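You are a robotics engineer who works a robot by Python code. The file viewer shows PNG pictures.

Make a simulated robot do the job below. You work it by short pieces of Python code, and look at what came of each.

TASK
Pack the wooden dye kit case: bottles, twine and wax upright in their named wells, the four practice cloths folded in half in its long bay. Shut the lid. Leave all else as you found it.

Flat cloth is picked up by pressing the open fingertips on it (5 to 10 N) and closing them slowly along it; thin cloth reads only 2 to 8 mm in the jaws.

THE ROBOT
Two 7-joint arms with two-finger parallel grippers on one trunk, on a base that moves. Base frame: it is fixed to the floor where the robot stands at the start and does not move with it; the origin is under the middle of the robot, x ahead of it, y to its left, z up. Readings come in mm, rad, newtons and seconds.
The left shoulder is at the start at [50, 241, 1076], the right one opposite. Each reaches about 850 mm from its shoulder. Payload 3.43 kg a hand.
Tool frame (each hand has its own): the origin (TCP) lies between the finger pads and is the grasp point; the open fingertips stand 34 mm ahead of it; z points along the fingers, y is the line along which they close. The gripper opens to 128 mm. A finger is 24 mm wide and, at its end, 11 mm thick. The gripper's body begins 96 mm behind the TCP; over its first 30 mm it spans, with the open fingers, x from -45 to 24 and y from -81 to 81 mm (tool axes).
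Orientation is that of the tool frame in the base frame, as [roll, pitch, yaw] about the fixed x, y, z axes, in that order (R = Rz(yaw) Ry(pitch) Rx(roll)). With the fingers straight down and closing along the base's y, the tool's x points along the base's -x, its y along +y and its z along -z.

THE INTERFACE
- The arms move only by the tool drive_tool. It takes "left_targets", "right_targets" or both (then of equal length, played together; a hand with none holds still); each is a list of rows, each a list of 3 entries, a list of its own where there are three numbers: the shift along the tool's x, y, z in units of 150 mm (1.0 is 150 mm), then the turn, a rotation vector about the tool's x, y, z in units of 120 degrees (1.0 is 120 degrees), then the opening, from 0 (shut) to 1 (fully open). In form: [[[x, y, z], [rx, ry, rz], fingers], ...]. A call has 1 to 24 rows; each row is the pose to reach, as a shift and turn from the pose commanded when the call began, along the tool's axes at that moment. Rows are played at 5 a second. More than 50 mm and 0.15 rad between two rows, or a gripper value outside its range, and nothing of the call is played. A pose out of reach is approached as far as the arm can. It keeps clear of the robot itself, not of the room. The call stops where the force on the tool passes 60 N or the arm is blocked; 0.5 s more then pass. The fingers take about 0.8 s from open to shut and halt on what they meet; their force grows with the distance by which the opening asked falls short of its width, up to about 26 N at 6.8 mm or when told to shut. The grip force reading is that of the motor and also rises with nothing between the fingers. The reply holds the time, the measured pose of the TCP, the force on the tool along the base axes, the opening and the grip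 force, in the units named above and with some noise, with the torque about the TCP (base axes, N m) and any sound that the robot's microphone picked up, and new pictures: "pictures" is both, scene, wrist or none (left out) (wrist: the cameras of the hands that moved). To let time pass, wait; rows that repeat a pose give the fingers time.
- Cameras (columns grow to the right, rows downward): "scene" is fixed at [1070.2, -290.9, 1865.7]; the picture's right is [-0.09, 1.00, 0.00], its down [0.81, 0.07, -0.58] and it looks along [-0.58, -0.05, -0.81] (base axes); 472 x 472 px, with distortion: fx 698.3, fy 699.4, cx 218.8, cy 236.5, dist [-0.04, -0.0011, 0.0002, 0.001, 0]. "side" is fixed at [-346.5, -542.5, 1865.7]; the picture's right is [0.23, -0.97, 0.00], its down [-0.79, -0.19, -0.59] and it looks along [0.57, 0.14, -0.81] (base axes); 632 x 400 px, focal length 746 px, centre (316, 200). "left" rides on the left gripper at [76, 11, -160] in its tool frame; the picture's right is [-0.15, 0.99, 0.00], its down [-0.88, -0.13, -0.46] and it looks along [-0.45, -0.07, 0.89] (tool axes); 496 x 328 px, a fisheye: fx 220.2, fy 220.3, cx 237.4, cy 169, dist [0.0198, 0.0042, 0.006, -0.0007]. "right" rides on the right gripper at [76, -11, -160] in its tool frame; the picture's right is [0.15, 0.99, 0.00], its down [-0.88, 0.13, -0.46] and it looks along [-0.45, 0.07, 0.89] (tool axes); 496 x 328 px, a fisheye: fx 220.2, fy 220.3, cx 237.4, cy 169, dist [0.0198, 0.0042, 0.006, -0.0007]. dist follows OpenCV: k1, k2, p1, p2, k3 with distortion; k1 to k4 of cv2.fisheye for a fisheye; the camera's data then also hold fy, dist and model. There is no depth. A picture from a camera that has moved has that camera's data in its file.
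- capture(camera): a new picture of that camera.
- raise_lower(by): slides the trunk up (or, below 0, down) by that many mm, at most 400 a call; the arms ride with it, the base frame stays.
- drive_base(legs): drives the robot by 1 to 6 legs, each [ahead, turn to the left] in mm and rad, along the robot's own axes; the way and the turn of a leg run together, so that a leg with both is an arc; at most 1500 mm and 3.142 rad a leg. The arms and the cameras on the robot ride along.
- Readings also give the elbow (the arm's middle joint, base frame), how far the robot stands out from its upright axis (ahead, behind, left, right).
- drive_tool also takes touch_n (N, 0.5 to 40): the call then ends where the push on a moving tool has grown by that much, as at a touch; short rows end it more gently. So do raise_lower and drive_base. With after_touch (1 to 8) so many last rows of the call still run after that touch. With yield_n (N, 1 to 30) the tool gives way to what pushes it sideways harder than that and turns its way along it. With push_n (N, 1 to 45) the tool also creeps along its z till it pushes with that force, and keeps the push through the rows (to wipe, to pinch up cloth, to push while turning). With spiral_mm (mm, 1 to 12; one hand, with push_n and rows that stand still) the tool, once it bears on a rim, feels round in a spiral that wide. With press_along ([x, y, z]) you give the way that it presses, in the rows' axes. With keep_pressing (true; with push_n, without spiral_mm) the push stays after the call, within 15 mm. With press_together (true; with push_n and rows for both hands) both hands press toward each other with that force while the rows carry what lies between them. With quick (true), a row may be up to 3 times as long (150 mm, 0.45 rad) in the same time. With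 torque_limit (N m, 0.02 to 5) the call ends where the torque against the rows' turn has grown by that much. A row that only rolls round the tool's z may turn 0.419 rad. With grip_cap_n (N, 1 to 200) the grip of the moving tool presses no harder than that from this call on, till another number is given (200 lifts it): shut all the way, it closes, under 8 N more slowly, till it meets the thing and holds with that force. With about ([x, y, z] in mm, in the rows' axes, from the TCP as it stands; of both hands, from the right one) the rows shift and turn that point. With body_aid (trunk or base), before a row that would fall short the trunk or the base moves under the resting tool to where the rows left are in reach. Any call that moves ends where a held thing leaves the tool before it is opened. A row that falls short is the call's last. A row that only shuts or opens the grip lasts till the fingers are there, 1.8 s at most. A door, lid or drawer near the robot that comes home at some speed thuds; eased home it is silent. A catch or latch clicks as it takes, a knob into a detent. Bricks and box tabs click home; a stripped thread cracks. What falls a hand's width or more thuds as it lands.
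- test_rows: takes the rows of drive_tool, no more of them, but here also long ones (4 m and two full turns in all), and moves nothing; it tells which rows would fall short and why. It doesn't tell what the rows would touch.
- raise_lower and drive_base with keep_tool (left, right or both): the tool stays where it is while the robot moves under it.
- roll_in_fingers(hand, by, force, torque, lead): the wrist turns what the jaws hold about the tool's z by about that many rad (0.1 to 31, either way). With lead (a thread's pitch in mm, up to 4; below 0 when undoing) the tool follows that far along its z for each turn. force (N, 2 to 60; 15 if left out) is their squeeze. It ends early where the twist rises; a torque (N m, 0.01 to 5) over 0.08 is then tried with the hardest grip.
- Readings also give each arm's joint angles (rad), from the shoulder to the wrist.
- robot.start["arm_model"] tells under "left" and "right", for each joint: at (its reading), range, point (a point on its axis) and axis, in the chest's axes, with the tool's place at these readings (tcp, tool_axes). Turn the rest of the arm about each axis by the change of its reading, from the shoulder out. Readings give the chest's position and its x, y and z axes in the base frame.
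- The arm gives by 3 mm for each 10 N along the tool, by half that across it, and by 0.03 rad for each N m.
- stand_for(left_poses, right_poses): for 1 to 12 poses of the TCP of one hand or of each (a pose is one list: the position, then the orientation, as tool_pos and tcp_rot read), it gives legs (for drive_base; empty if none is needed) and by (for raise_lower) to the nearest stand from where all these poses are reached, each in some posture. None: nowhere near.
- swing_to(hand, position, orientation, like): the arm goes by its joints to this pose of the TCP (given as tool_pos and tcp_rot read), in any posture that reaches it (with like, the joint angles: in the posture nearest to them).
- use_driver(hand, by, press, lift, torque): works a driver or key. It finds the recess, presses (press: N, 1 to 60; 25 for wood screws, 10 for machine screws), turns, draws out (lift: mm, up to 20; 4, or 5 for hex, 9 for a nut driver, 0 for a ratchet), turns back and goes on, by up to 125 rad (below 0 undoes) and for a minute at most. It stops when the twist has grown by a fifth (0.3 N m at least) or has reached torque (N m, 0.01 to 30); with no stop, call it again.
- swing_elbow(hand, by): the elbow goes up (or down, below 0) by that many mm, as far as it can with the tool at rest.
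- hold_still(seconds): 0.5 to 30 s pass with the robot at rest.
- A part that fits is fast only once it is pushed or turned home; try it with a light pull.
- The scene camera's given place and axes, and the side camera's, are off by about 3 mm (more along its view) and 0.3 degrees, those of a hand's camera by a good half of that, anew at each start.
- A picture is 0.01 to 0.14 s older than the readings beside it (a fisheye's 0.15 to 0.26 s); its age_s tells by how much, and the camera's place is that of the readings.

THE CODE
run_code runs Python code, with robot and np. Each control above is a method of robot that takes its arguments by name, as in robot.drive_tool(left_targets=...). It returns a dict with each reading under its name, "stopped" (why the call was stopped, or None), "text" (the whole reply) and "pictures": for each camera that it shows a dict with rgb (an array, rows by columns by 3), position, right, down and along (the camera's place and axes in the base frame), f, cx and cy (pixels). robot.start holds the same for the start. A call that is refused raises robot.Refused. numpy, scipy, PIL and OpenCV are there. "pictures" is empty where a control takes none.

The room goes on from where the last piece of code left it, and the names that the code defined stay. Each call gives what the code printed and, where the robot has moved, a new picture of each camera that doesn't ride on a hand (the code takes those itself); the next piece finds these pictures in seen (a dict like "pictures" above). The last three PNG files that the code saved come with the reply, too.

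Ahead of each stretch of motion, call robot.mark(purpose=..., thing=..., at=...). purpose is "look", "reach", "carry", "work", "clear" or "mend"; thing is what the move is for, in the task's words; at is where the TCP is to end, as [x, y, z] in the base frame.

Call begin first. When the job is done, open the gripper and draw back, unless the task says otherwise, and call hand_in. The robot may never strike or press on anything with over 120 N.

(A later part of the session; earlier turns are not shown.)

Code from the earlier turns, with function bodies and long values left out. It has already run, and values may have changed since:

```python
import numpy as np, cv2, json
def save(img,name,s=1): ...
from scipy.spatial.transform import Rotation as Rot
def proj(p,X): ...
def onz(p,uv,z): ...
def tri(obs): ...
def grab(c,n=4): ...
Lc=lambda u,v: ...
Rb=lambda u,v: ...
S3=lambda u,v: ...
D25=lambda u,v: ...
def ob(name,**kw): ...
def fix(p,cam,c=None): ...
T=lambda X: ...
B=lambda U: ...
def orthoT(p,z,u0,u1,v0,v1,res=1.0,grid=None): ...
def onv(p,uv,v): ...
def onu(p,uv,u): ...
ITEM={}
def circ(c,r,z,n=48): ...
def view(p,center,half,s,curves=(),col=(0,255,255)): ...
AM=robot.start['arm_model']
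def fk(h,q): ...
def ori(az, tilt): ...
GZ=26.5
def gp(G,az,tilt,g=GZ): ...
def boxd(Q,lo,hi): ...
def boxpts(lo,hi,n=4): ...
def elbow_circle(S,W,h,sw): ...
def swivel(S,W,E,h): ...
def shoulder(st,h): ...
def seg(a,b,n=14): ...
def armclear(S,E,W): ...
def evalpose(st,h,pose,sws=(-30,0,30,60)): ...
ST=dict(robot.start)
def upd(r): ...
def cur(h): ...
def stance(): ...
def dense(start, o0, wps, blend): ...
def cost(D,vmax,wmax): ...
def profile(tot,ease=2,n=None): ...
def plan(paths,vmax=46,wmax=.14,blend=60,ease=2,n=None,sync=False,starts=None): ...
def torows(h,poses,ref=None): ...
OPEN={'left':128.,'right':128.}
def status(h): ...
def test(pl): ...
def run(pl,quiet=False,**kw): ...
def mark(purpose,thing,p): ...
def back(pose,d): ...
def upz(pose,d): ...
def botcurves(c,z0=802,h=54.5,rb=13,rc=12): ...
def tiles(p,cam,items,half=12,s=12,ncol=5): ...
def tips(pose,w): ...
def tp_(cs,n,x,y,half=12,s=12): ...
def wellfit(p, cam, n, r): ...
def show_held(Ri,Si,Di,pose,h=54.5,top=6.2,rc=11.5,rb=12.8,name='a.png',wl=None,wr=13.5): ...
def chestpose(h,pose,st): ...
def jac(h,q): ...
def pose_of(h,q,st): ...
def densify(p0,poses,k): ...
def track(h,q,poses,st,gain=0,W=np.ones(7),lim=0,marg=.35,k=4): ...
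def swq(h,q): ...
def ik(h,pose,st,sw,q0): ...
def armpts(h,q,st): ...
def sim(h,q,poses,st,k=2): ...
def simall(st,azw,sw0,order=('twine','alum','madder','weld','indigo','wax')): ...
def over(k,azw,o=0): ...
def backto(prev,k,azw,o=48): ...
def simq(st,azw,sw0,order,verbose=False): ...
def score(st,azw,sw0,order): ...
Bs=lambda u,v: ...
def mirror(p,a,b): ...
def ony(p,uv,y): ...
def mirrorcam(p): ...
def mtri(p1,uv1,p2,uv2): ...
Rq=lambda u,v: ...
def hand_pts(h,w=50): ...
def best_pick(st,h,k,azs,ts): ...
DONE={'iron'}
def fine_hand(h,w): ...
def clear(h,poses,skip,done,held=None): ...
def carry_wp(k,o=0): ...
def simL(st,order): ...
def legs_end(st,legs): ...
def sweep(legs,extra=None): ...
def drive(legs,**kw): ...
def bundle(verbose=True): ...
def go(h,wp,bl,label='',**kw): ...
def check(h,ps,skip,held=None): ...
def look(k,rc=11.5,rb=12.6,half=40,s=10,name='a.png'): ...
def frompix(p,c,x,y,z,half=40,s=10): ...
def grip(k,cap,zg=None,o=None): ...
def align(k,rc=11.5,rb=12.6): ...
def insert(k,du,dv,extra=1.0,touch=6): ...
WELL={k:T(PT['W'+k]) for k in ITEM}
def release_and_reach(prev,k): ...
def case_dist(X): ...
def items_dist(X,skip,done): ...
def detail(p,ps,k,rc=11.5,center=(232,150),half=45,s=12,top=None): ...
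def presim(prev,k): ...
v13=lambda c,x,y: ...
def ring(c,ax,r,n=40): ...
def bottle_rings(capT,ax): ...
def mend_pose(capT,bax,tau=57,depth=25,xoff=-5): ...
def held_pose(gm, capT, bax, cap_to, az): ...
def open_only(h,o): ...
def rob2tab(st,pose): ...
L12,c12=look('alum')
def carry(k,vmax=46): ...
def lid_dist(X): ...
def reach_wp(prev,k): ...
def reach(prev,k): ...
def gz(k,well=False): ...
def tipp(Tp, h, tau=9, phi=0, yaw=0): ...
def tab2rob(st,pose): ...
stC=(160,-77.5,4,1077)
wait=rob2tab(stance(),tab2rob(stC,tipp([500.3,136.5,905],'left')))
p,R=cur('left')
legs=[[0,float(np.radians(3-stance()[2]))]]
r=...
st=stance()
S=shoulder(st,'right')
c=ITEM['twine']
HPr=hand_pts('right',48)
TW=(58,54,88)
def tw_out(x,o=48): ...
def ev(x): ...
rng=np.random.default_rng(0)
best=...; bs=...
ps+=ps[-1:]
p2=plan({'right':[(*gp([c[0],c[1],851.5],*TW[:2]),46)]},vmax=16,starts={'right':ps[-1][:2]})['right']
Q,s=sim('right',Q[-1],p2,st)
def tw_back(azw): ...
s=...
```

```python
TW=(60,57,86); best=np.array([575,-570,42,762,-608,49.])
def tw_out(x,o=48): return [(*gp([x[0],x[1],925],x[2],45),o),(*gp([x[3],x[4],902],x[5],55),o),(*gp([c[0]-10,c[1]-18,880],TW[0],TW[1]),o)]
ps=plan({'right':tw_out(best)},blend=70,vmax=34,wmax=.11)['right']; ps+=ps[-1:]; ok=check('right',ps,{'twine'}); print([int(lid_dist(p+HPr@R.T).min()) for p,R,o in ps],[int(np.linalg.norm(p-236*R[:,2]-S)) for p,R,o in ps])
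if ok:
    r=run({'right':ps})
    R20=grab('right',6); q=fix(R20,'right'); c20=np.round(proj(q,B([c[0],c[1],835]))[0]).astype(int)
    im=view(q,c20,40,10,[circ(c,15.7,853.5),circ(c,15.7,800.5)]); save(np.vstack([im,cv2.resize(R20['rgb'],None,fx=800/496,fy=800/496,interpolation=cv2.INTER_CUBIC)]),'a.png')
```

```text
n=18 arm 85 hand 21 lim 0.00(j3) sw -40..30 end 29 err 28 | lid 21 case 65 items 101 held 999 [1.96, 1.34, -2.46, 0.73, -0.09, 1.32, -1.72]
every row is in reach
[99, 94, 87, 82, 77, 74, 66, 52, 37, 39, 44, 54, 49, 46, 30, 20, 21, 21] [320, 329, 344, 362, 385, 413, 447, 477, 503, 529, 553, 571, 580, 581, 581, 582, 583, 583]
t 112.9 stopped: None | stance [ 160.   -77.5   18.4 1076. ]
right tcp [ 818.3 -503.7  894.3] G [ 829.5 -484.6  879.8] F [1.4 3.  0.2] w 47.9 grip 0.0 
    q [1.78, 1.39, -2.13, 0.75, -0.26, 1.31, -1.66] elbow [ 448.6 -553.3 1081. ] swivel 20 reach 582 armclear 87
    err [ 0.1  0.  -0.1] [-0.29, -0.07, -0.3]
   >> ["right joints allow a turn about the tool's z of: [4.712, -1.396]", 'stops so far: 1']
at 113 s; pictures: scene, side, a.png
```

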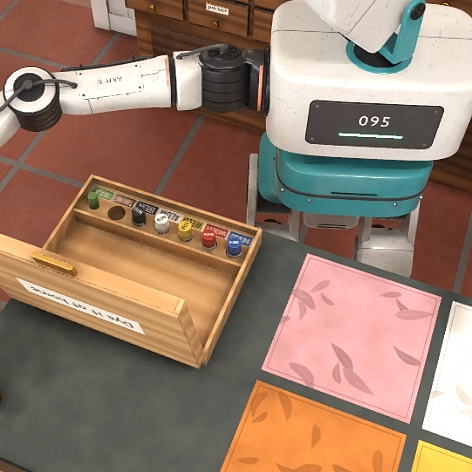

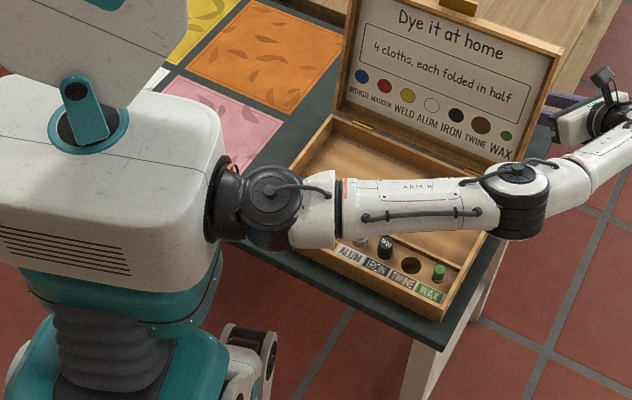

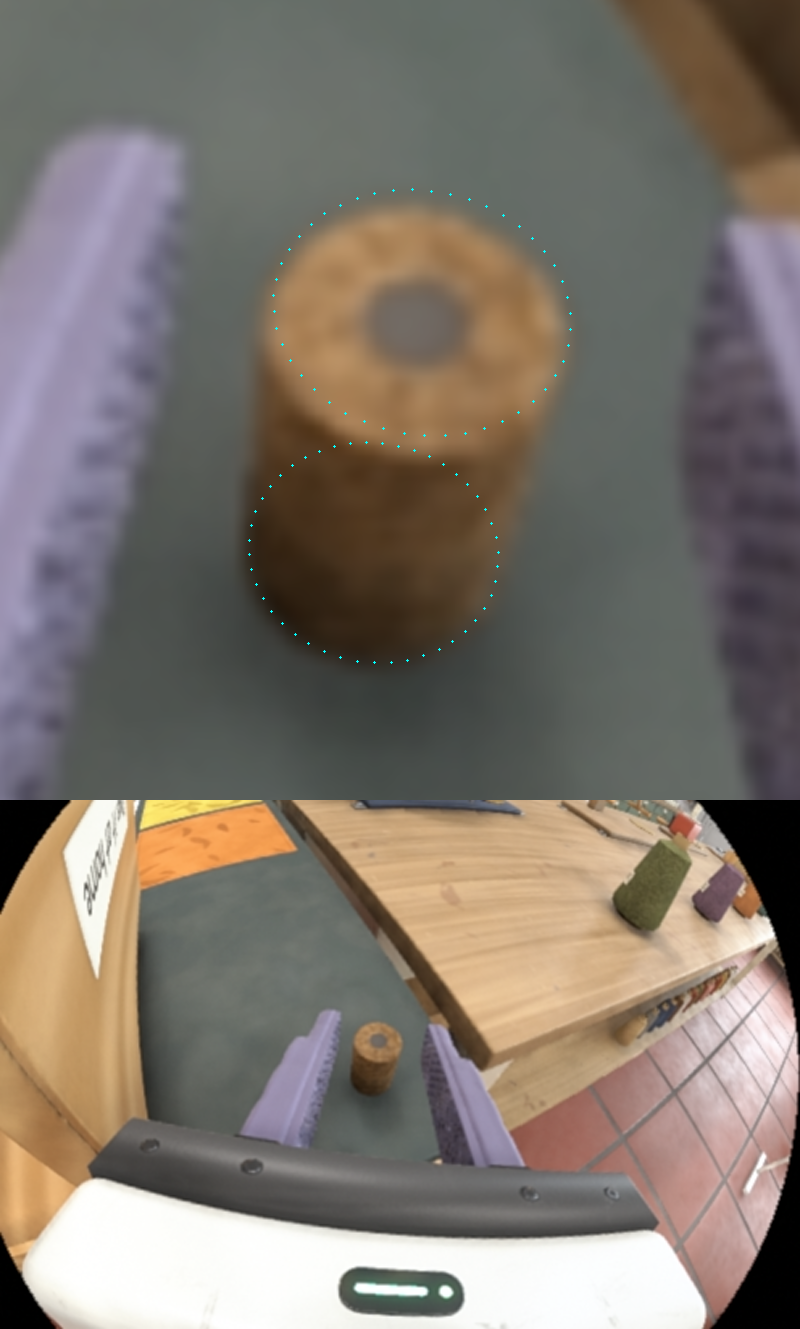

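```python
uvt=[c20[0]-40+41.55-.5,c20[1]-40+32.45-.5]; q=fix(R20,'right')
X,e=tri([(q,uvt),(fix(L12,'left'),[204-25+251.5/12-.5,76-25+196.5/12-.5])]); print(T(X),e)
c=T(onz(q,uvt,854)); print(c); ITEM['twine']=c
g=gp([c[0],c[1],851.5],*TW[:2]); ps=plan({'right':[(*g,44)]},vmax=16,ease=1)['right']; print(clear('right',ps,{'twine'},DONE))
r=run({'right':ps+[(*g,0)]},grip_cap_n=14); p,R=cur('right'); GZ_AT=(p+GZ*R[:,2])[2]
def tw_back(azw): return [(*gp([c[0]-8,c[1]-18,892],TW[0],TW[1]),0),(*gp([best[3],best[4],912],best[5],TW[1]),0),(*gp([590,-570,925],58,TW[1]),0),(*gp([447,-445,927],azw,TW[1]),0),(*gp([*WELL['twine'][:2],892.5],azw,TW[1]),0)]
for azw in(78,86):
    ps=plan({'right':tw_back(azw)},blend=[25,60,70,28],vmax=42)['right']; ps+=ps[-1:]
    check('right',ps+[(*gp([*WELL['twine'][:2],857.5],azw,TW[1]),0)],{'twine'},'twine')
```

```text
[ 839.5 -467.1  851.6] [1.1, 1.1]
[ 837.4 -468.4  854. ]
lid 20 case 37 items 271 held 999
t 115.2 stopped: None | stance [ 160.   -77.5   18.4 1076. ]
right tcp [ 825.8 -487.4  866.4] G [ 836.8 -468.1  852. ] F [0.2 3.4 1.6] w 31.1 grip 12.2 
    q [1.66, 1.34, -2.12, 0.74, -0.15, 1.27, -1.72] elbow [ 460.8 -545.4 1073. ] swivel 25 reach 583 armclear 70
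    err [-0.6  0.2  0.5] [0.24, 0.06, 0.17]
   >> ["right joints allow a turn about the tool's z of: [4.712, -1.222]", 'stops so far: 1']
n=18 arm 75 hand 20 lim 0.00(j2) sw -19..23 end -14 err 2 | lid 20 case 2 items 6 held 18 [1.94, 2.57, -1.79, 1.89, -0.87, 1.72, -1.57]
every row is in reach
n=17 arm 76 hand 20 lim 0.09(j2) sw -19..23 end -12 err 0 | lid 20 case 2 items 8 held 18 [1.93, 2.47, -1.82, 1.84, -0.85, 1.78, -1.65]
every row is in reach
at 115 s; pictures: scene, side
```

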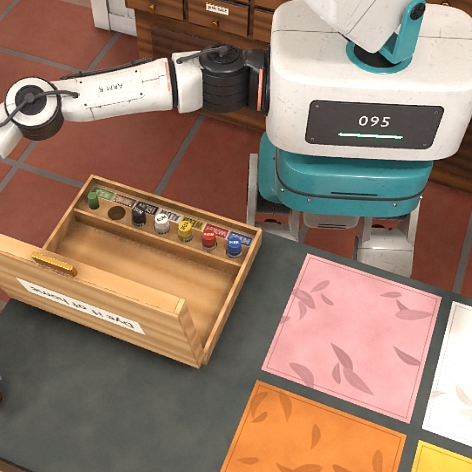

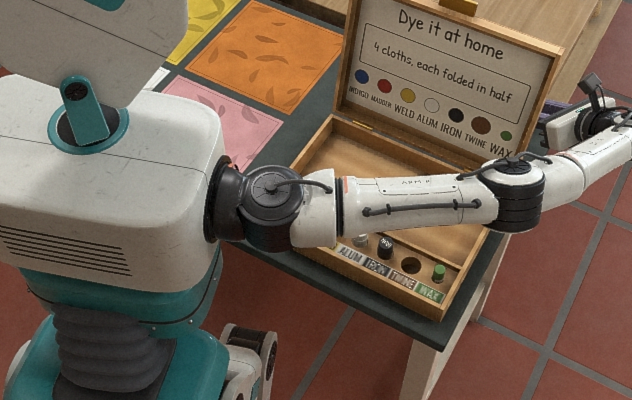

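```python
mark('carry','twine',gp([*WELL['twine'][:2],857.5],86,TW[1])[0])
r=run({'right':ps})
R21=grab('right',6); S21=grab('scene',6); D21=grab('side',6); pr=cur('right'); G=pr[0]+GZ*pr[1][:,2]; w=WELL['twine']; dz=G[2]-GZ_AT
cur_=[circ(G,15.7,853+dz),circ(G,15.0,800.5+dz),circ(w,16.5,830.3)]
save(view(fix(R21,'right'),[232,165],40,12,cur_),'a.png')
save(np.hstack([view(fix(p,cam),proj(fix(p,cam),B(G-[0,0,30]))[0],25,14,cur_) for p,cam in((S21,'scene'),(D21,'side'))]),'b.png'); print(G,w)
```

```text
t 118.9 stopped: None | stance [ 160.   -77.5   18.4 1078.7]
right tcp [ 441.2 -461.9  906.4] G [ 442.7 -439.8  892. ] F [ 0.5  1.4 -2.1] w 31.1 grip 12.8 
    q [1.69, 2.43, -1.72, 1.85, -0.7, 1.7, -1.7] elbow [ 143.  -565.9 1049. ] swivel -2 reach 399 armclear 238
    err [-0.2 -0.7 -0.5] [0.01, -0.01, 0.13]
   >> ["right joints allow a turn about the tool's z of: [6.283, -1.571]", 'stops so far: 1']
[ 442.7 -439.8  892. ] [ 442.9 -439.1  830.2]
at 119 s; pictures: scene, side, a.png, b.png
```

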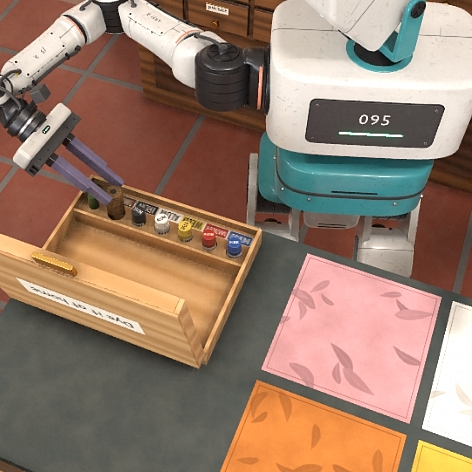

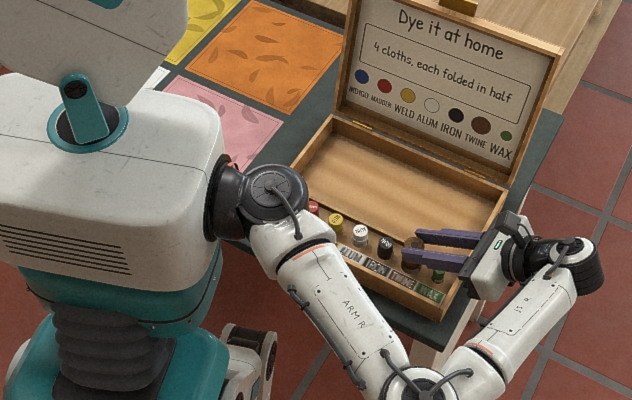

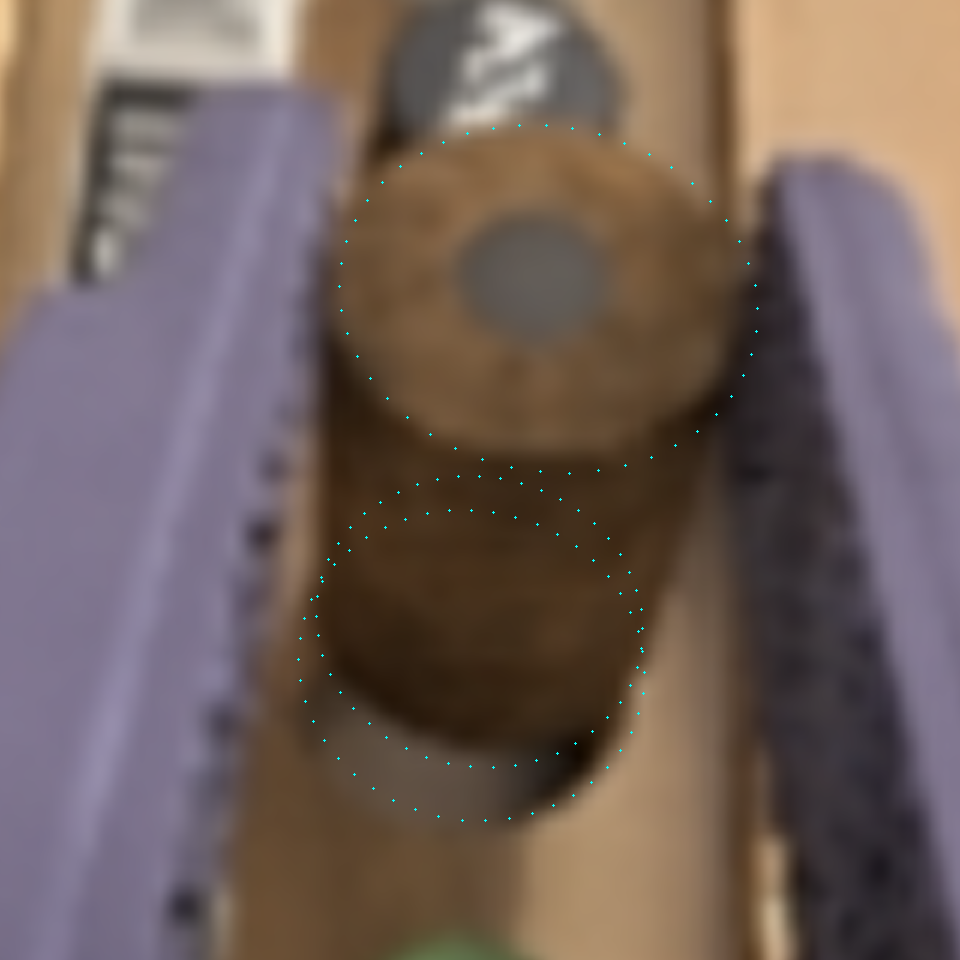

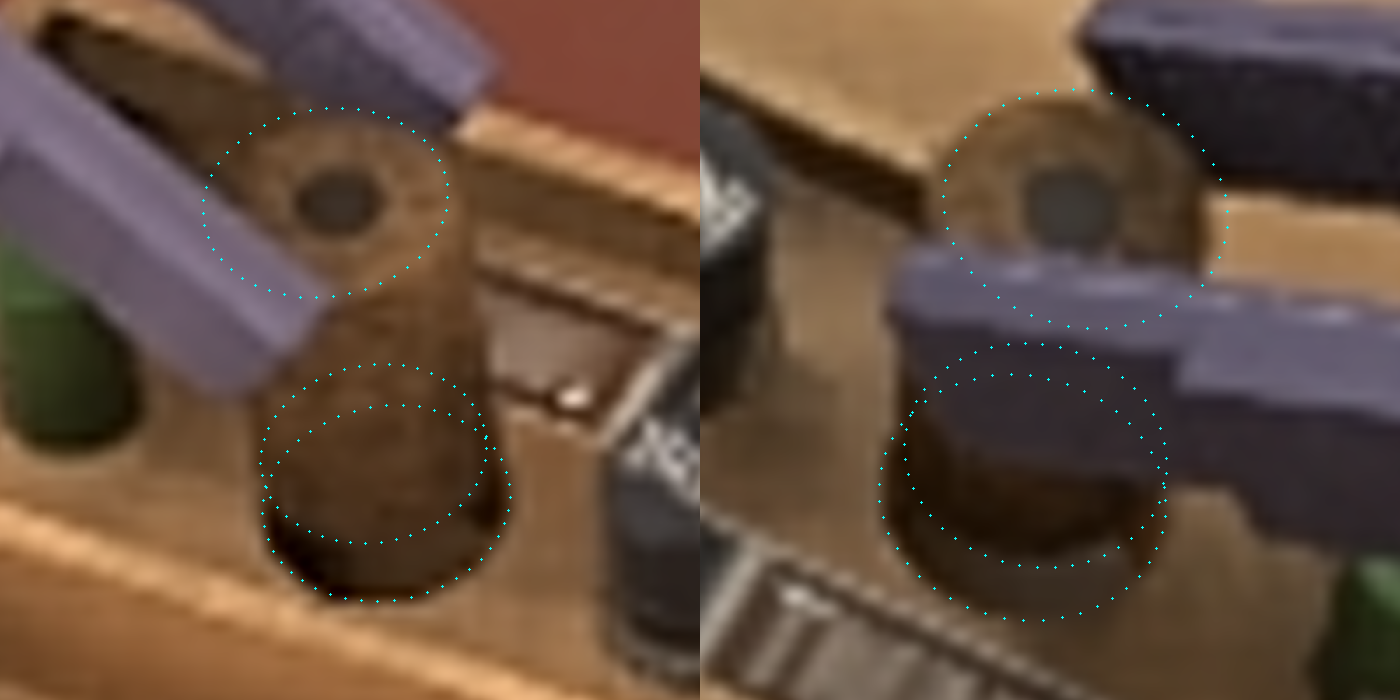

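```python
p,R=cur('right'); D=G[2]-(GZ_AT+6-.8); ds=np.linspace(0,D,8)[1:]
r=run({'right':[(p+[.5,-1.3,-d],R,0) for d in ds]},touch_n=6); p,R=cur('right'); dep=(p+GZ*R[:,2])[2]-GZ_AT; print(dep)
if dep<7.5:
    mark('clear','twine',p+[0,-20,60]); open_only('right',41); DONE.add('twine')
```

```text
t 120.6 stopped: None | stance [ 159.8  -77.5   18.4 1078.6]
right tcp [ 441.7 -463.8  872.6] G [ 443.2 -441.5  858.2] F [0.6 1.5 3.5] w 31.1 grip 12.6 
    q [1.72, 2.42, -1.83, 1.82, -0.74, 1.66, -1.78] elbow [ 146.5 -566.9 1042. ] swivel 1 reach 406 armclear 232
    err [ 0.1 -0.5  0.9] [0.12, 0.12, 0.08]
   >> ["right joints allow a turn about the tool's z of: [6.283, -1.396]", 'stops so far: 1']
6.177605103954534
t 121.4 opened to 40.9 grip 0.0 None
at 121 s; pictures: scene, side
```

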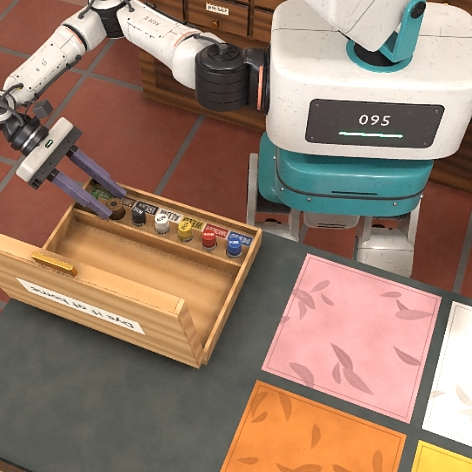

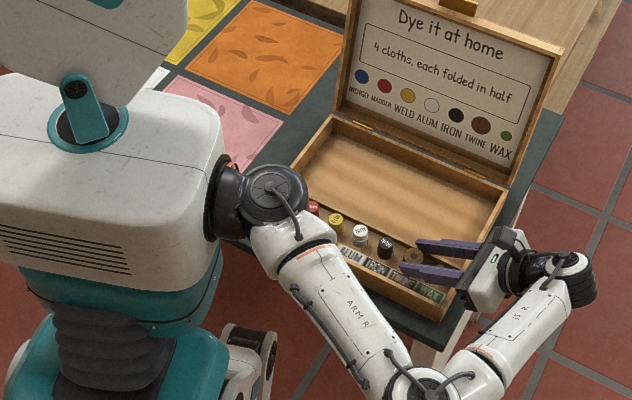

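```python
CL={'pink':(500.3,41.6),'white':(500.5,311.3),'orange':(770,41.4),'yellow':(770.7,311.6)}
HS=92.  # half the span between the hands
def both(u,v,z,o,phi=0,tl=9,tr=9,hs=None):
    hs=hs or HS
    return {'left':(*tipp([u,v+hs,z],'left',tl,phi),o),'right':(*tipp([u,v-hs,z],'right',tr,phi),o)}
def wp2(lst): return {h:[x[h] for x in lst] for h in AM}
def check2(pl,st=None,q0=None,real=True):
    st=st or stance(); out={}
    for h in pl:
        Q,s=sim(h,np.array(q0[h] if q0 else ST[h+'_joint angles']),pl[h],st); out[h]=Q[-1]
        d=[np.linalg.norm(p-236*R[:,2]-shoulder(st,h)) for p,R,o in pl[h]]
        print(h,s,'|',clear(h,pl[h],set(),DONE),'reach %.0f..%.0f'%(min(d),max(d)),np.round(Q[-1],2).tolist())
    if real: print(robot.test_rows(**{h+'_targets':torows(h,pl[h][:24]) for h in pl})['text'][:700])
    return out
u,v=CL['white']; e=both(u,v,809,54); p,R=cur('right')
wr=[(p+[0,-8,60],R,42),(*tipp([565,-280,925],'right',25),54),(*tipp([530,150,900],'right',9),54),(*tipp([u,v-HS,850],'right'),54),e['right']]
wl=[(*tipp([495,390,890],'left'),54),(*tipp([u,v+HS,850],'left'),54),e['left']]
pR=plan({'right':wr},blend=[25,150,60,20])['right']; pL=plan({'left':wl},blend=[50,20],vmax=22)['left']; print(len(pR),len(pL))
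pL=plan({'left':wl},blend=[50,20],n=len(pR)-4)['left']; pL=pL+pL[-1:]*4
pl={'left':pL,'right':pR}; q1=check2(pl)
# the later legs
stD=(160,-77.5,0,1077)
up1=plan(wp2([both(u,v,870,0),both(520,230,985,0)]),blend=50,sync=True,starts={h:e[h][:2] for h in AM}); q2=check2(up1,q0=q1,real=False)
s0={h:rob2tab(stD,tab2rob(stance(),up1[h][-1])) for h in AM}; print({h:s0[h][0] for h in AM})
lay=plan(wp2([both(590,-345,985,0,8),both(622,-345,930,0,12),both(520,-345,825,0,15)]),blend=25,sync=True,starts=s0); q3_=check2(lay,stD,q2,real=False)
```

```text
20 14
left n=20 arm 461 hand 398 lim 0.36(j4) sw 7..12 end 12 err 0 | lid 398 case 7 items 395 held 999 reach 326..463 [1.87, 1.06, -1.99, 1.56, -1.26, 1.39, -1.46]
right n=20 arm 45 hand 69 lim 0.14(j2) sw -12..0 end -5 err 0 | lid 69 case 7 items 4 held 999 reach 286..516 [1.52, -0.2, -1.52, 1.27, -1.67, 1.46, 0.21]
every row is in reach
left n=7 arm 528 hand 460 lim 0.30(j6) sw 7..12 end 7 err 0 | lid 460 case 20 items 521 held 999 reach 462..469 [2.14, 0.87, -1.85, 1.52, -1.07, 1.7, -1.23]
right n=7 arm 83 hand 283 lim 0.21(j2) sw -6..-5 end -6 err 0 | lid 283 case 20 items 346 held 999 reach 485..515 [1.78, 0.02, -1.26, 1.44, -1.43, 1.75, 0.22]
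{'left': array([ 629.3,  193. , 1018.6]), 'right': array([ 567.9,    8.3, 1018.6])}
left n=17 arm 113 hand 35 lim 0.09(j2) sw 8..45 end 45 err 0 | lid 47 case 14 items 33 held 999 reach 445..532 [2.15, -0.31, -1.98, 1.64, -1.31, 0.91, 0.26]
right n=17 arm 113 hand 35 lim 0.12(j6) sw -19..2 end 2 err 0 | lid 47 case 14 items 31 held 999 reach 290..477 [1.32, 1.7, -1.32, 2.29, -1.55, 1.25, -1.0]
at 121 s; pictures: scene, side
```

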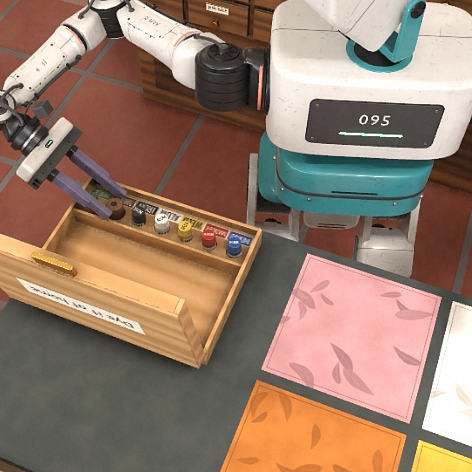

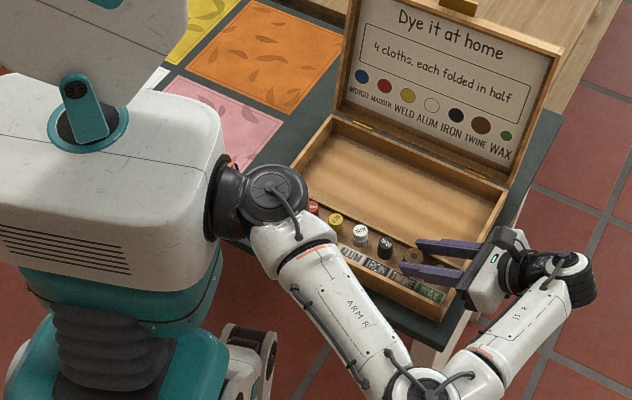

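```python
mark('reach','white cloth',both(u,v,803,54)['right'][0])
r=run(pl)
def wrists(name='a.png',s=2,n=3):
    Lp,Rp=grab('left',n),grab('right',n); save(np.vstack([Lp['rgb'],Rp['rgb']]),name,s); return Lp,Rp
Lw,Rw=wrists()
save(np.hstack([orthoT(fix(Lw,'left'),801.6,350,650,160,460,.5,50),orthoT(fix(Rw,'right'),801.6,350,650,160,460,.5,50)]),'b.png')
```

```text
t 125.8 stopped: None | stance [ 160.   -77.5   18.4 1076.5]
left tcp [501.  408.3 843. ] G [501.1 404.2 816.8] F [ 0.2 -0.4  1.3] w 54.6 grip 0.0 
    q [1.86, 1.06, -1.98, 1.56, -1.27, 1.4, -1.46] elbow [ 203.   466.3 1117. ] swivel 12 reach 462 armclear 591
    err [ 0.5 -0.3  0.4] [0.0, -0.2, 0.05]
right tcp [500.4 214.5 841.6] G [500.5 218.5 815.4] F [-0.8  1.5  0.9] w 55.0 grip 0.1 
    q [1.52, -0.2, -1.52, 1.26, -1.66, 1.46, 0.21] elbow [ 542.2 -119.2 1063. ] swivel -4 reach 516 armclear 98
    err [-0.1  0.5 -1. ] [-0.18, -0.09, 0.14]
   >> ["left joints allow a turn about the tool's z of: [1.571, -4.538]", "right joints allow a turn about the tool's z of: [2.793, -3.142]", 'stops so far: 1']
at 126 s; pictures: scene, side, a.png, b.png
```

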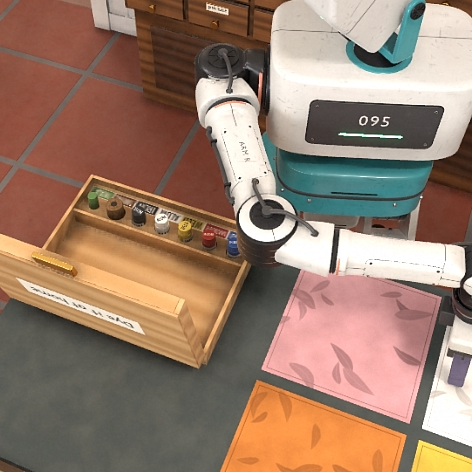

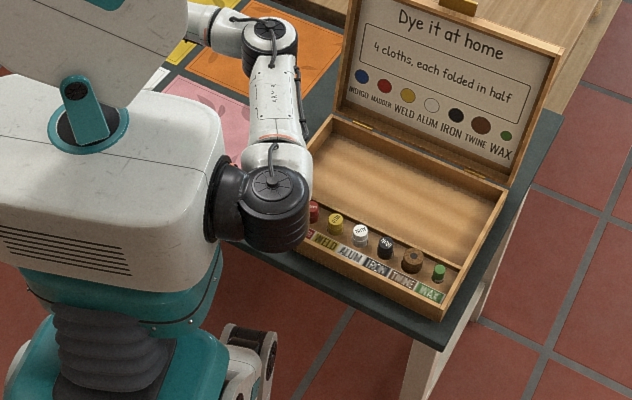

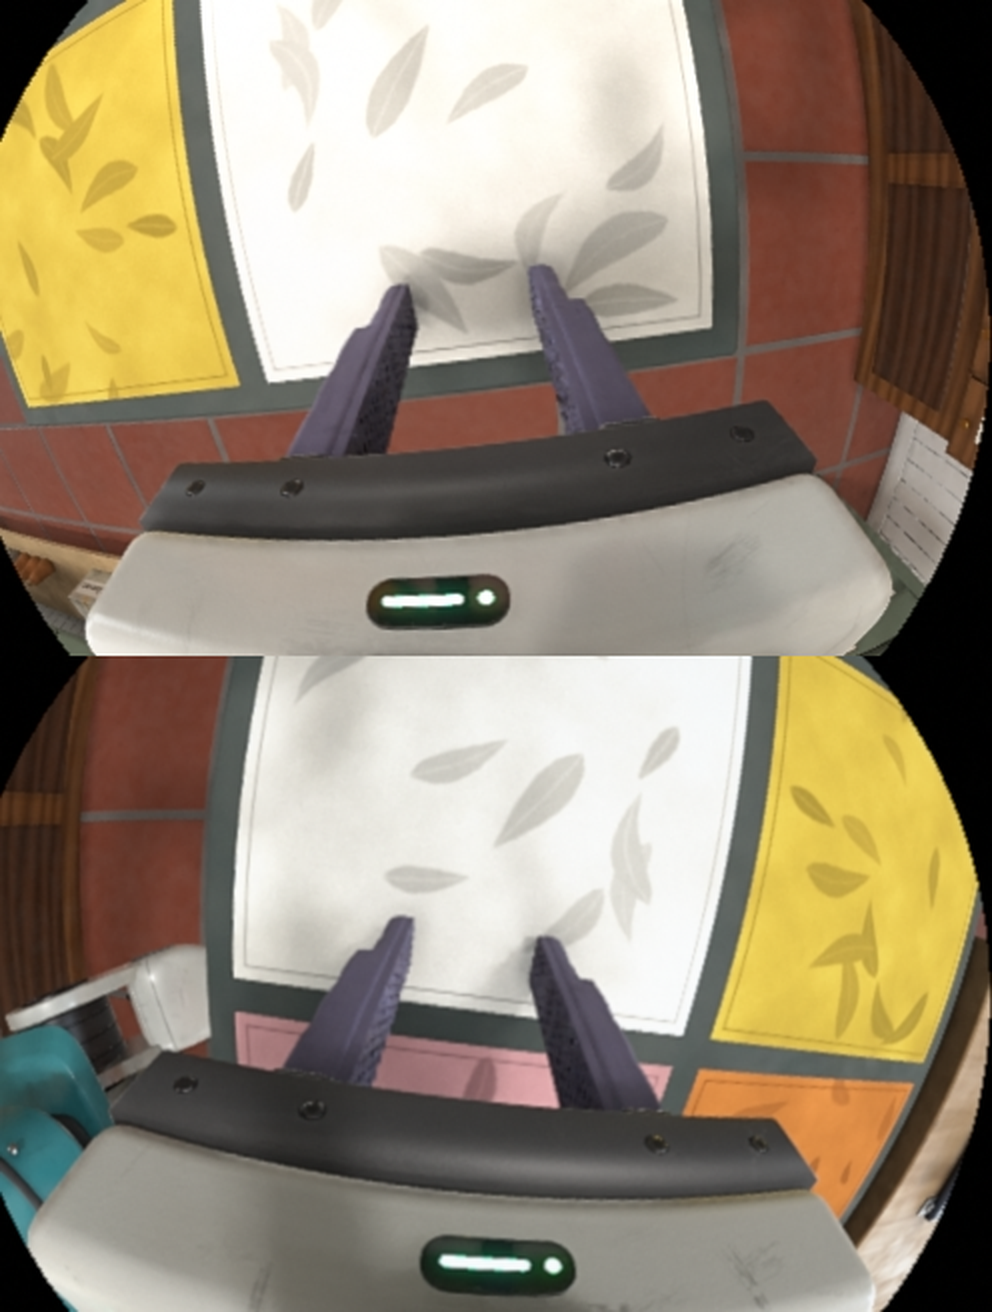

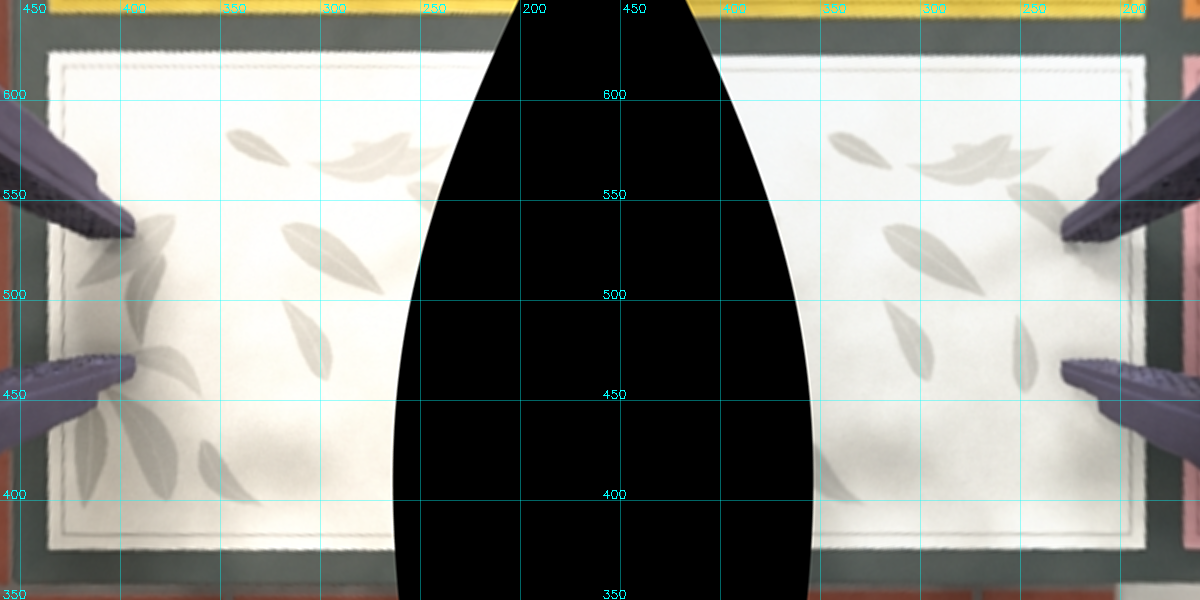

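```python
DOWN=[-float(np.sin(np.radians(9))),0,float(np.cos(np.radians(9)))]
def tipz():
    return {h:(cur(h)[0]+34*cur(h)[1][:,2]).round(1) for h in AM}
F0={h:T(ST[h+'_wrist_force']) for h in AM}
mark('work','white cloth',both(u,v,803,54)['right'][0])
rows={h:[(cur(h)[0]+[-.7,0,-d],cur(h)[1],54) for d in(3,4,4,4,4)] for h in AM}
r=run(rows,push_n=7,press_along=DOWN,grip_cap_n=200); print(tipz(),{h:T(ST[h+'_wrist_force'])-F0[h] for h in AM})
```

```text
t 127.3 stopped: None | stance [ 159.3  -78.3   18.4 1076.5]
left tcp [499.7 407.9 836. ] G [499.7 403.8 809.8] F [-2.4 -0.1  9.1] w 53.3 grip 0.2 
    q [1.85, 1.06, -1.98, 1.56, -1.28, 1.39, -1.46] elbow [ 203.9  466.6 1115. ] swivel 12 reach 462 armclear 589
    err [-0.6 -0.4 -3. ] [0.17, 0.11, -0.02]
right tcp [499.8 214.2 836.3] G [499.8 218.4 810.1] F [0.2 2.1 5.8] w 52.5 grip 1.7 
    q [1.51, -0.2, -1.53, 1.26, -1.67, 1.45, 0.21] elbow [ 542.5 -120.2 1060. ] swivel -4 reach 516 armclear 97
    err [ 0.1 -0.3 -1.3] [0.29, 0.12, 0.08]
   >> ["left joints allow a turn about the tool's z of: [1.571, -4.538]", "right joints allow a turn about the tool's z of: [2.793, -3.142]", 'stops so far: 1']
{'left': array([499.7, 402.7, 802.4]), 'right': array([499.8, 219.5, 802.7])} {'left': array([-2.6,  0.3,  7.8]), 'right': array([1. , 0.6, 4.9])}
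at 127 s; pictures: scene, side
```

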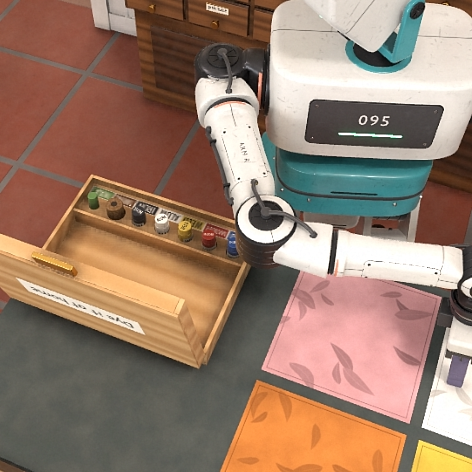

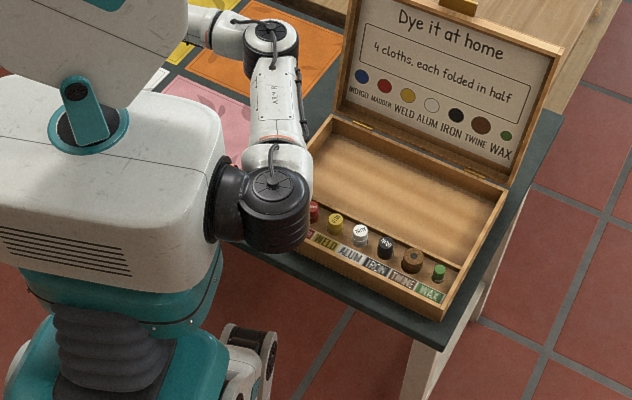

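```python
def pinch(push=7,steps=(46,38,30,22,14,6,0,0)):
    rows=[[[0,0,0],[0,0,0],o/128] for o in steps]
    r=upd(robot.drive_tool(left_targets=rows,right_targets=rows,push_n=push,press_along=DOWN)); OPEN.update(left=0,right=0)
    print('t',r['clock'],r['stopped'],tipz(),{h:(ST[h+'_gripper_width'],ST[h+'_finger_force'],T(ST[h+'_wrist_force'])) for h in AM}); return r
r=pinch()
Lw,Rw=wrists()
```

```text
t 131.2 stopped in row 6 (left hand): the held thing left the tool; the commanded pose is now the measured one {'left': array([499.9, 402.6, 802.5]), 'right': array([499.9, 219.7, 802.7])} {'left': (5.9, 0.1, array([ 0.5, -0.2,  2.7])), 'right': (4.0, 1.0, array([-0.9,  2.1,  1.2]))}
at 131 s; pictures: scene, side, a.png
```

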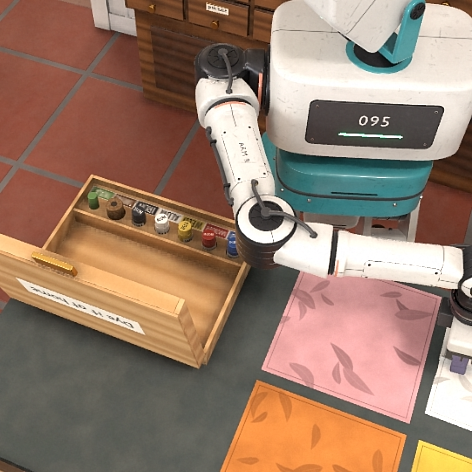

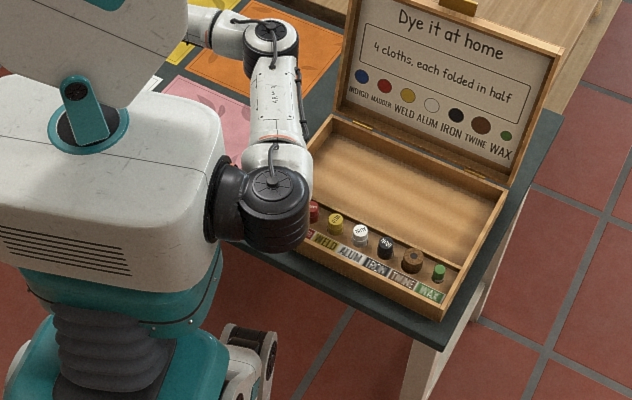

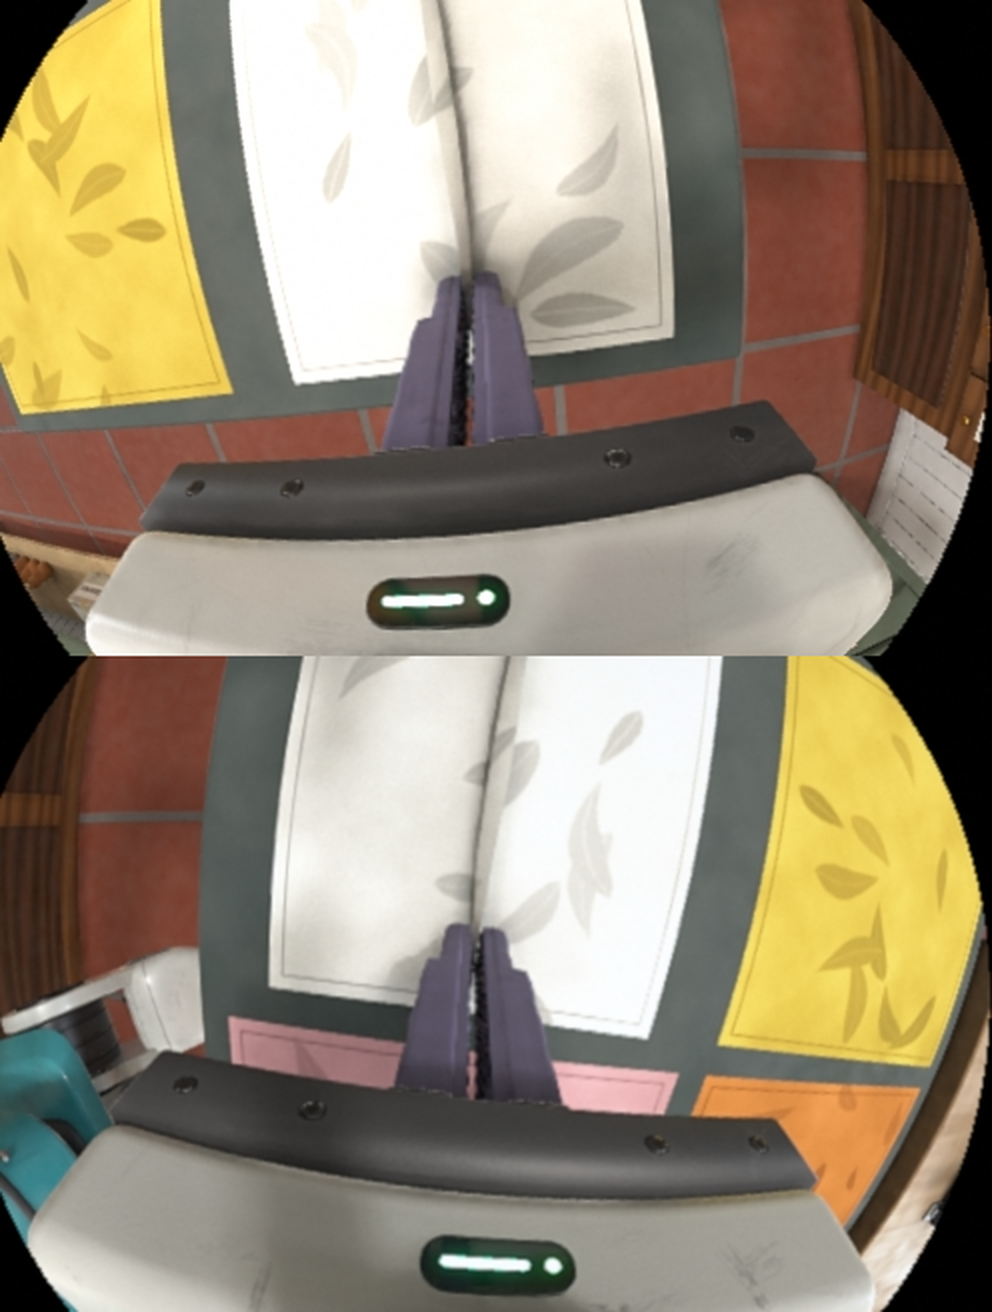

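```python
rows=[[[0,0,0],[0,0,0],0]]
r=upd(robot.drive_tool(left_targets=rows,right_targets=rows)); print('t',r['clock'],r['stopped'],tipz(),{h:(ST[h+'_gripper_width'],ST[h+'_finger_force'],T(ST[h+'_wrist_force'])) for h in AM})
Lw,Rw=grab('left',3),grab('right',3)
save(np.hstack([orthoT(fix(Lw,'left'),801,350,650,160,460,.5,50),orthoT(fix(Rw,'right'),800,350,650,160,460,.5,50)]),'b.png')
```

```text
t 132.1 None {'left': array([500.2, 402.8, 802.5]), 'right': array([500.5, 219.8, 802.7])} {'left': (1.9, 26.0, array([0.8, 0. , 2.8])), 'right': (1.9, 25.8, array([-1.3,  2.1,  1.8]))}
at 132 s; pictures: scene, side, b.png
```

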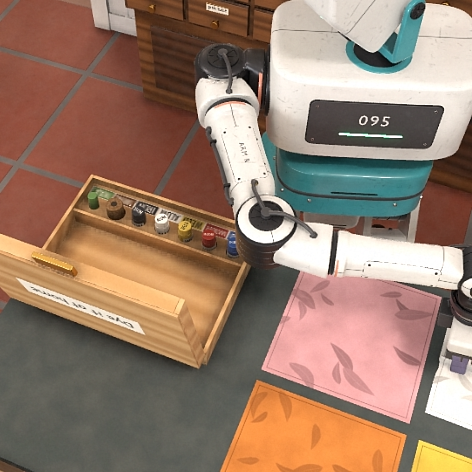

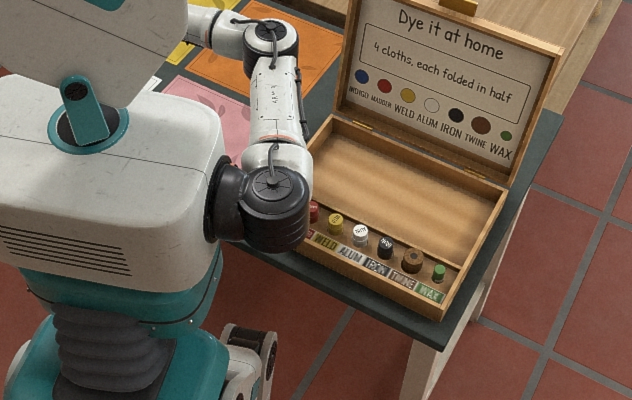

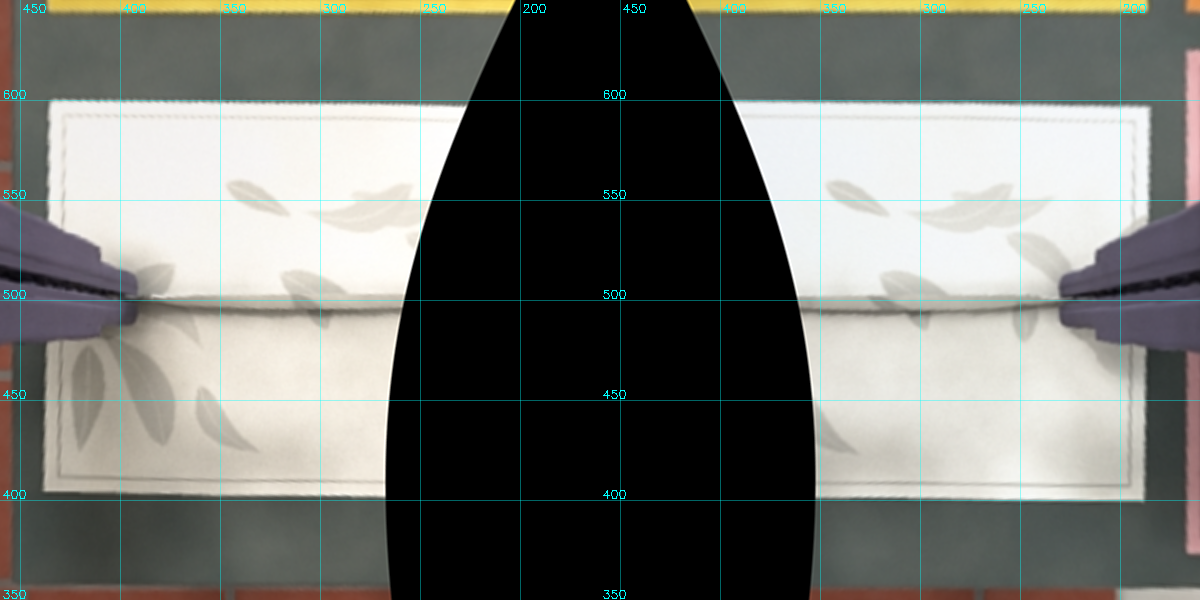

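```python
HS=91.5
mark('carry','white cloth',both(520,-345,825,0)['right'][0])
pl=plan(wp2([both(500.3,311.3,905,0),both(500,235,972,0)]),blend=45,sync=True,vmax=30); check2(pl)
r=run(pl); print(tipz())
Lw,Rw=wrists()
```

```text
left n=9 arm 536 hand 471 lim 0.31(j6) sw 5..11 end 5 err 0 | lid 471 case 10 items 520 held 999 reach 451..466 [2.14, 0.94, -1.84, 1.61, -1.09, 1.7, -1.21]
right n=9 arm 85 hand 296 lim 0.20(j2) sw -5..-4 end -5 err 0 | lid 296 case 10 items 344 held 999 reach 476..519 [1.78, -0.0, -1.28, 1.48, -1.43, 1.73, 0.28]
every row is in reach
t 134.3 stopped: None | stance [ 160.   -77.5   18.4 1077.3]
left tcp [ 499.1  332.3 1004.7] G [499.1 328.1 978.5] F [ 0.2  0.1 -1.6] w 1.9 grip 25.8 
    q [2.11, 0.95, -1.81, 1.62, -1.1, 1.71, -1.21] elbow [ 216.5  449.5 1174. ] swivel 4 reach 449 armclear 537
    err [-0.9  0.4 -0.9] [0.0, -0.09, -0.25]
right tcp [ 500.   138.3 1005.2] G [500.  142.5 979. ] F [ 0.7  2.9 -0.3] w 1.9 grip 25.9 
    q [1.77, 0.0, -1.28, 1.49, -1.43, 1.72, 0.28] elbow [ 565.1 -177.1 1145. ] swivel -5 reach 475 armclear 84
    err [-0.   0.1 -0.4] [0.11, -0.09, 0.2]
   >> ["left joints allow a turn about the tool's z of: [1.745, -4.363]", "right joints allow a turn about the tool's z of: [2.793, -3.316]", 'stops so far: 1']
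{'left': array([499.1, 326.9, 971.1]), 'right': array([500. , 143.7, 971.6])}
at 135 s; pictures: scene, side, a.png
```

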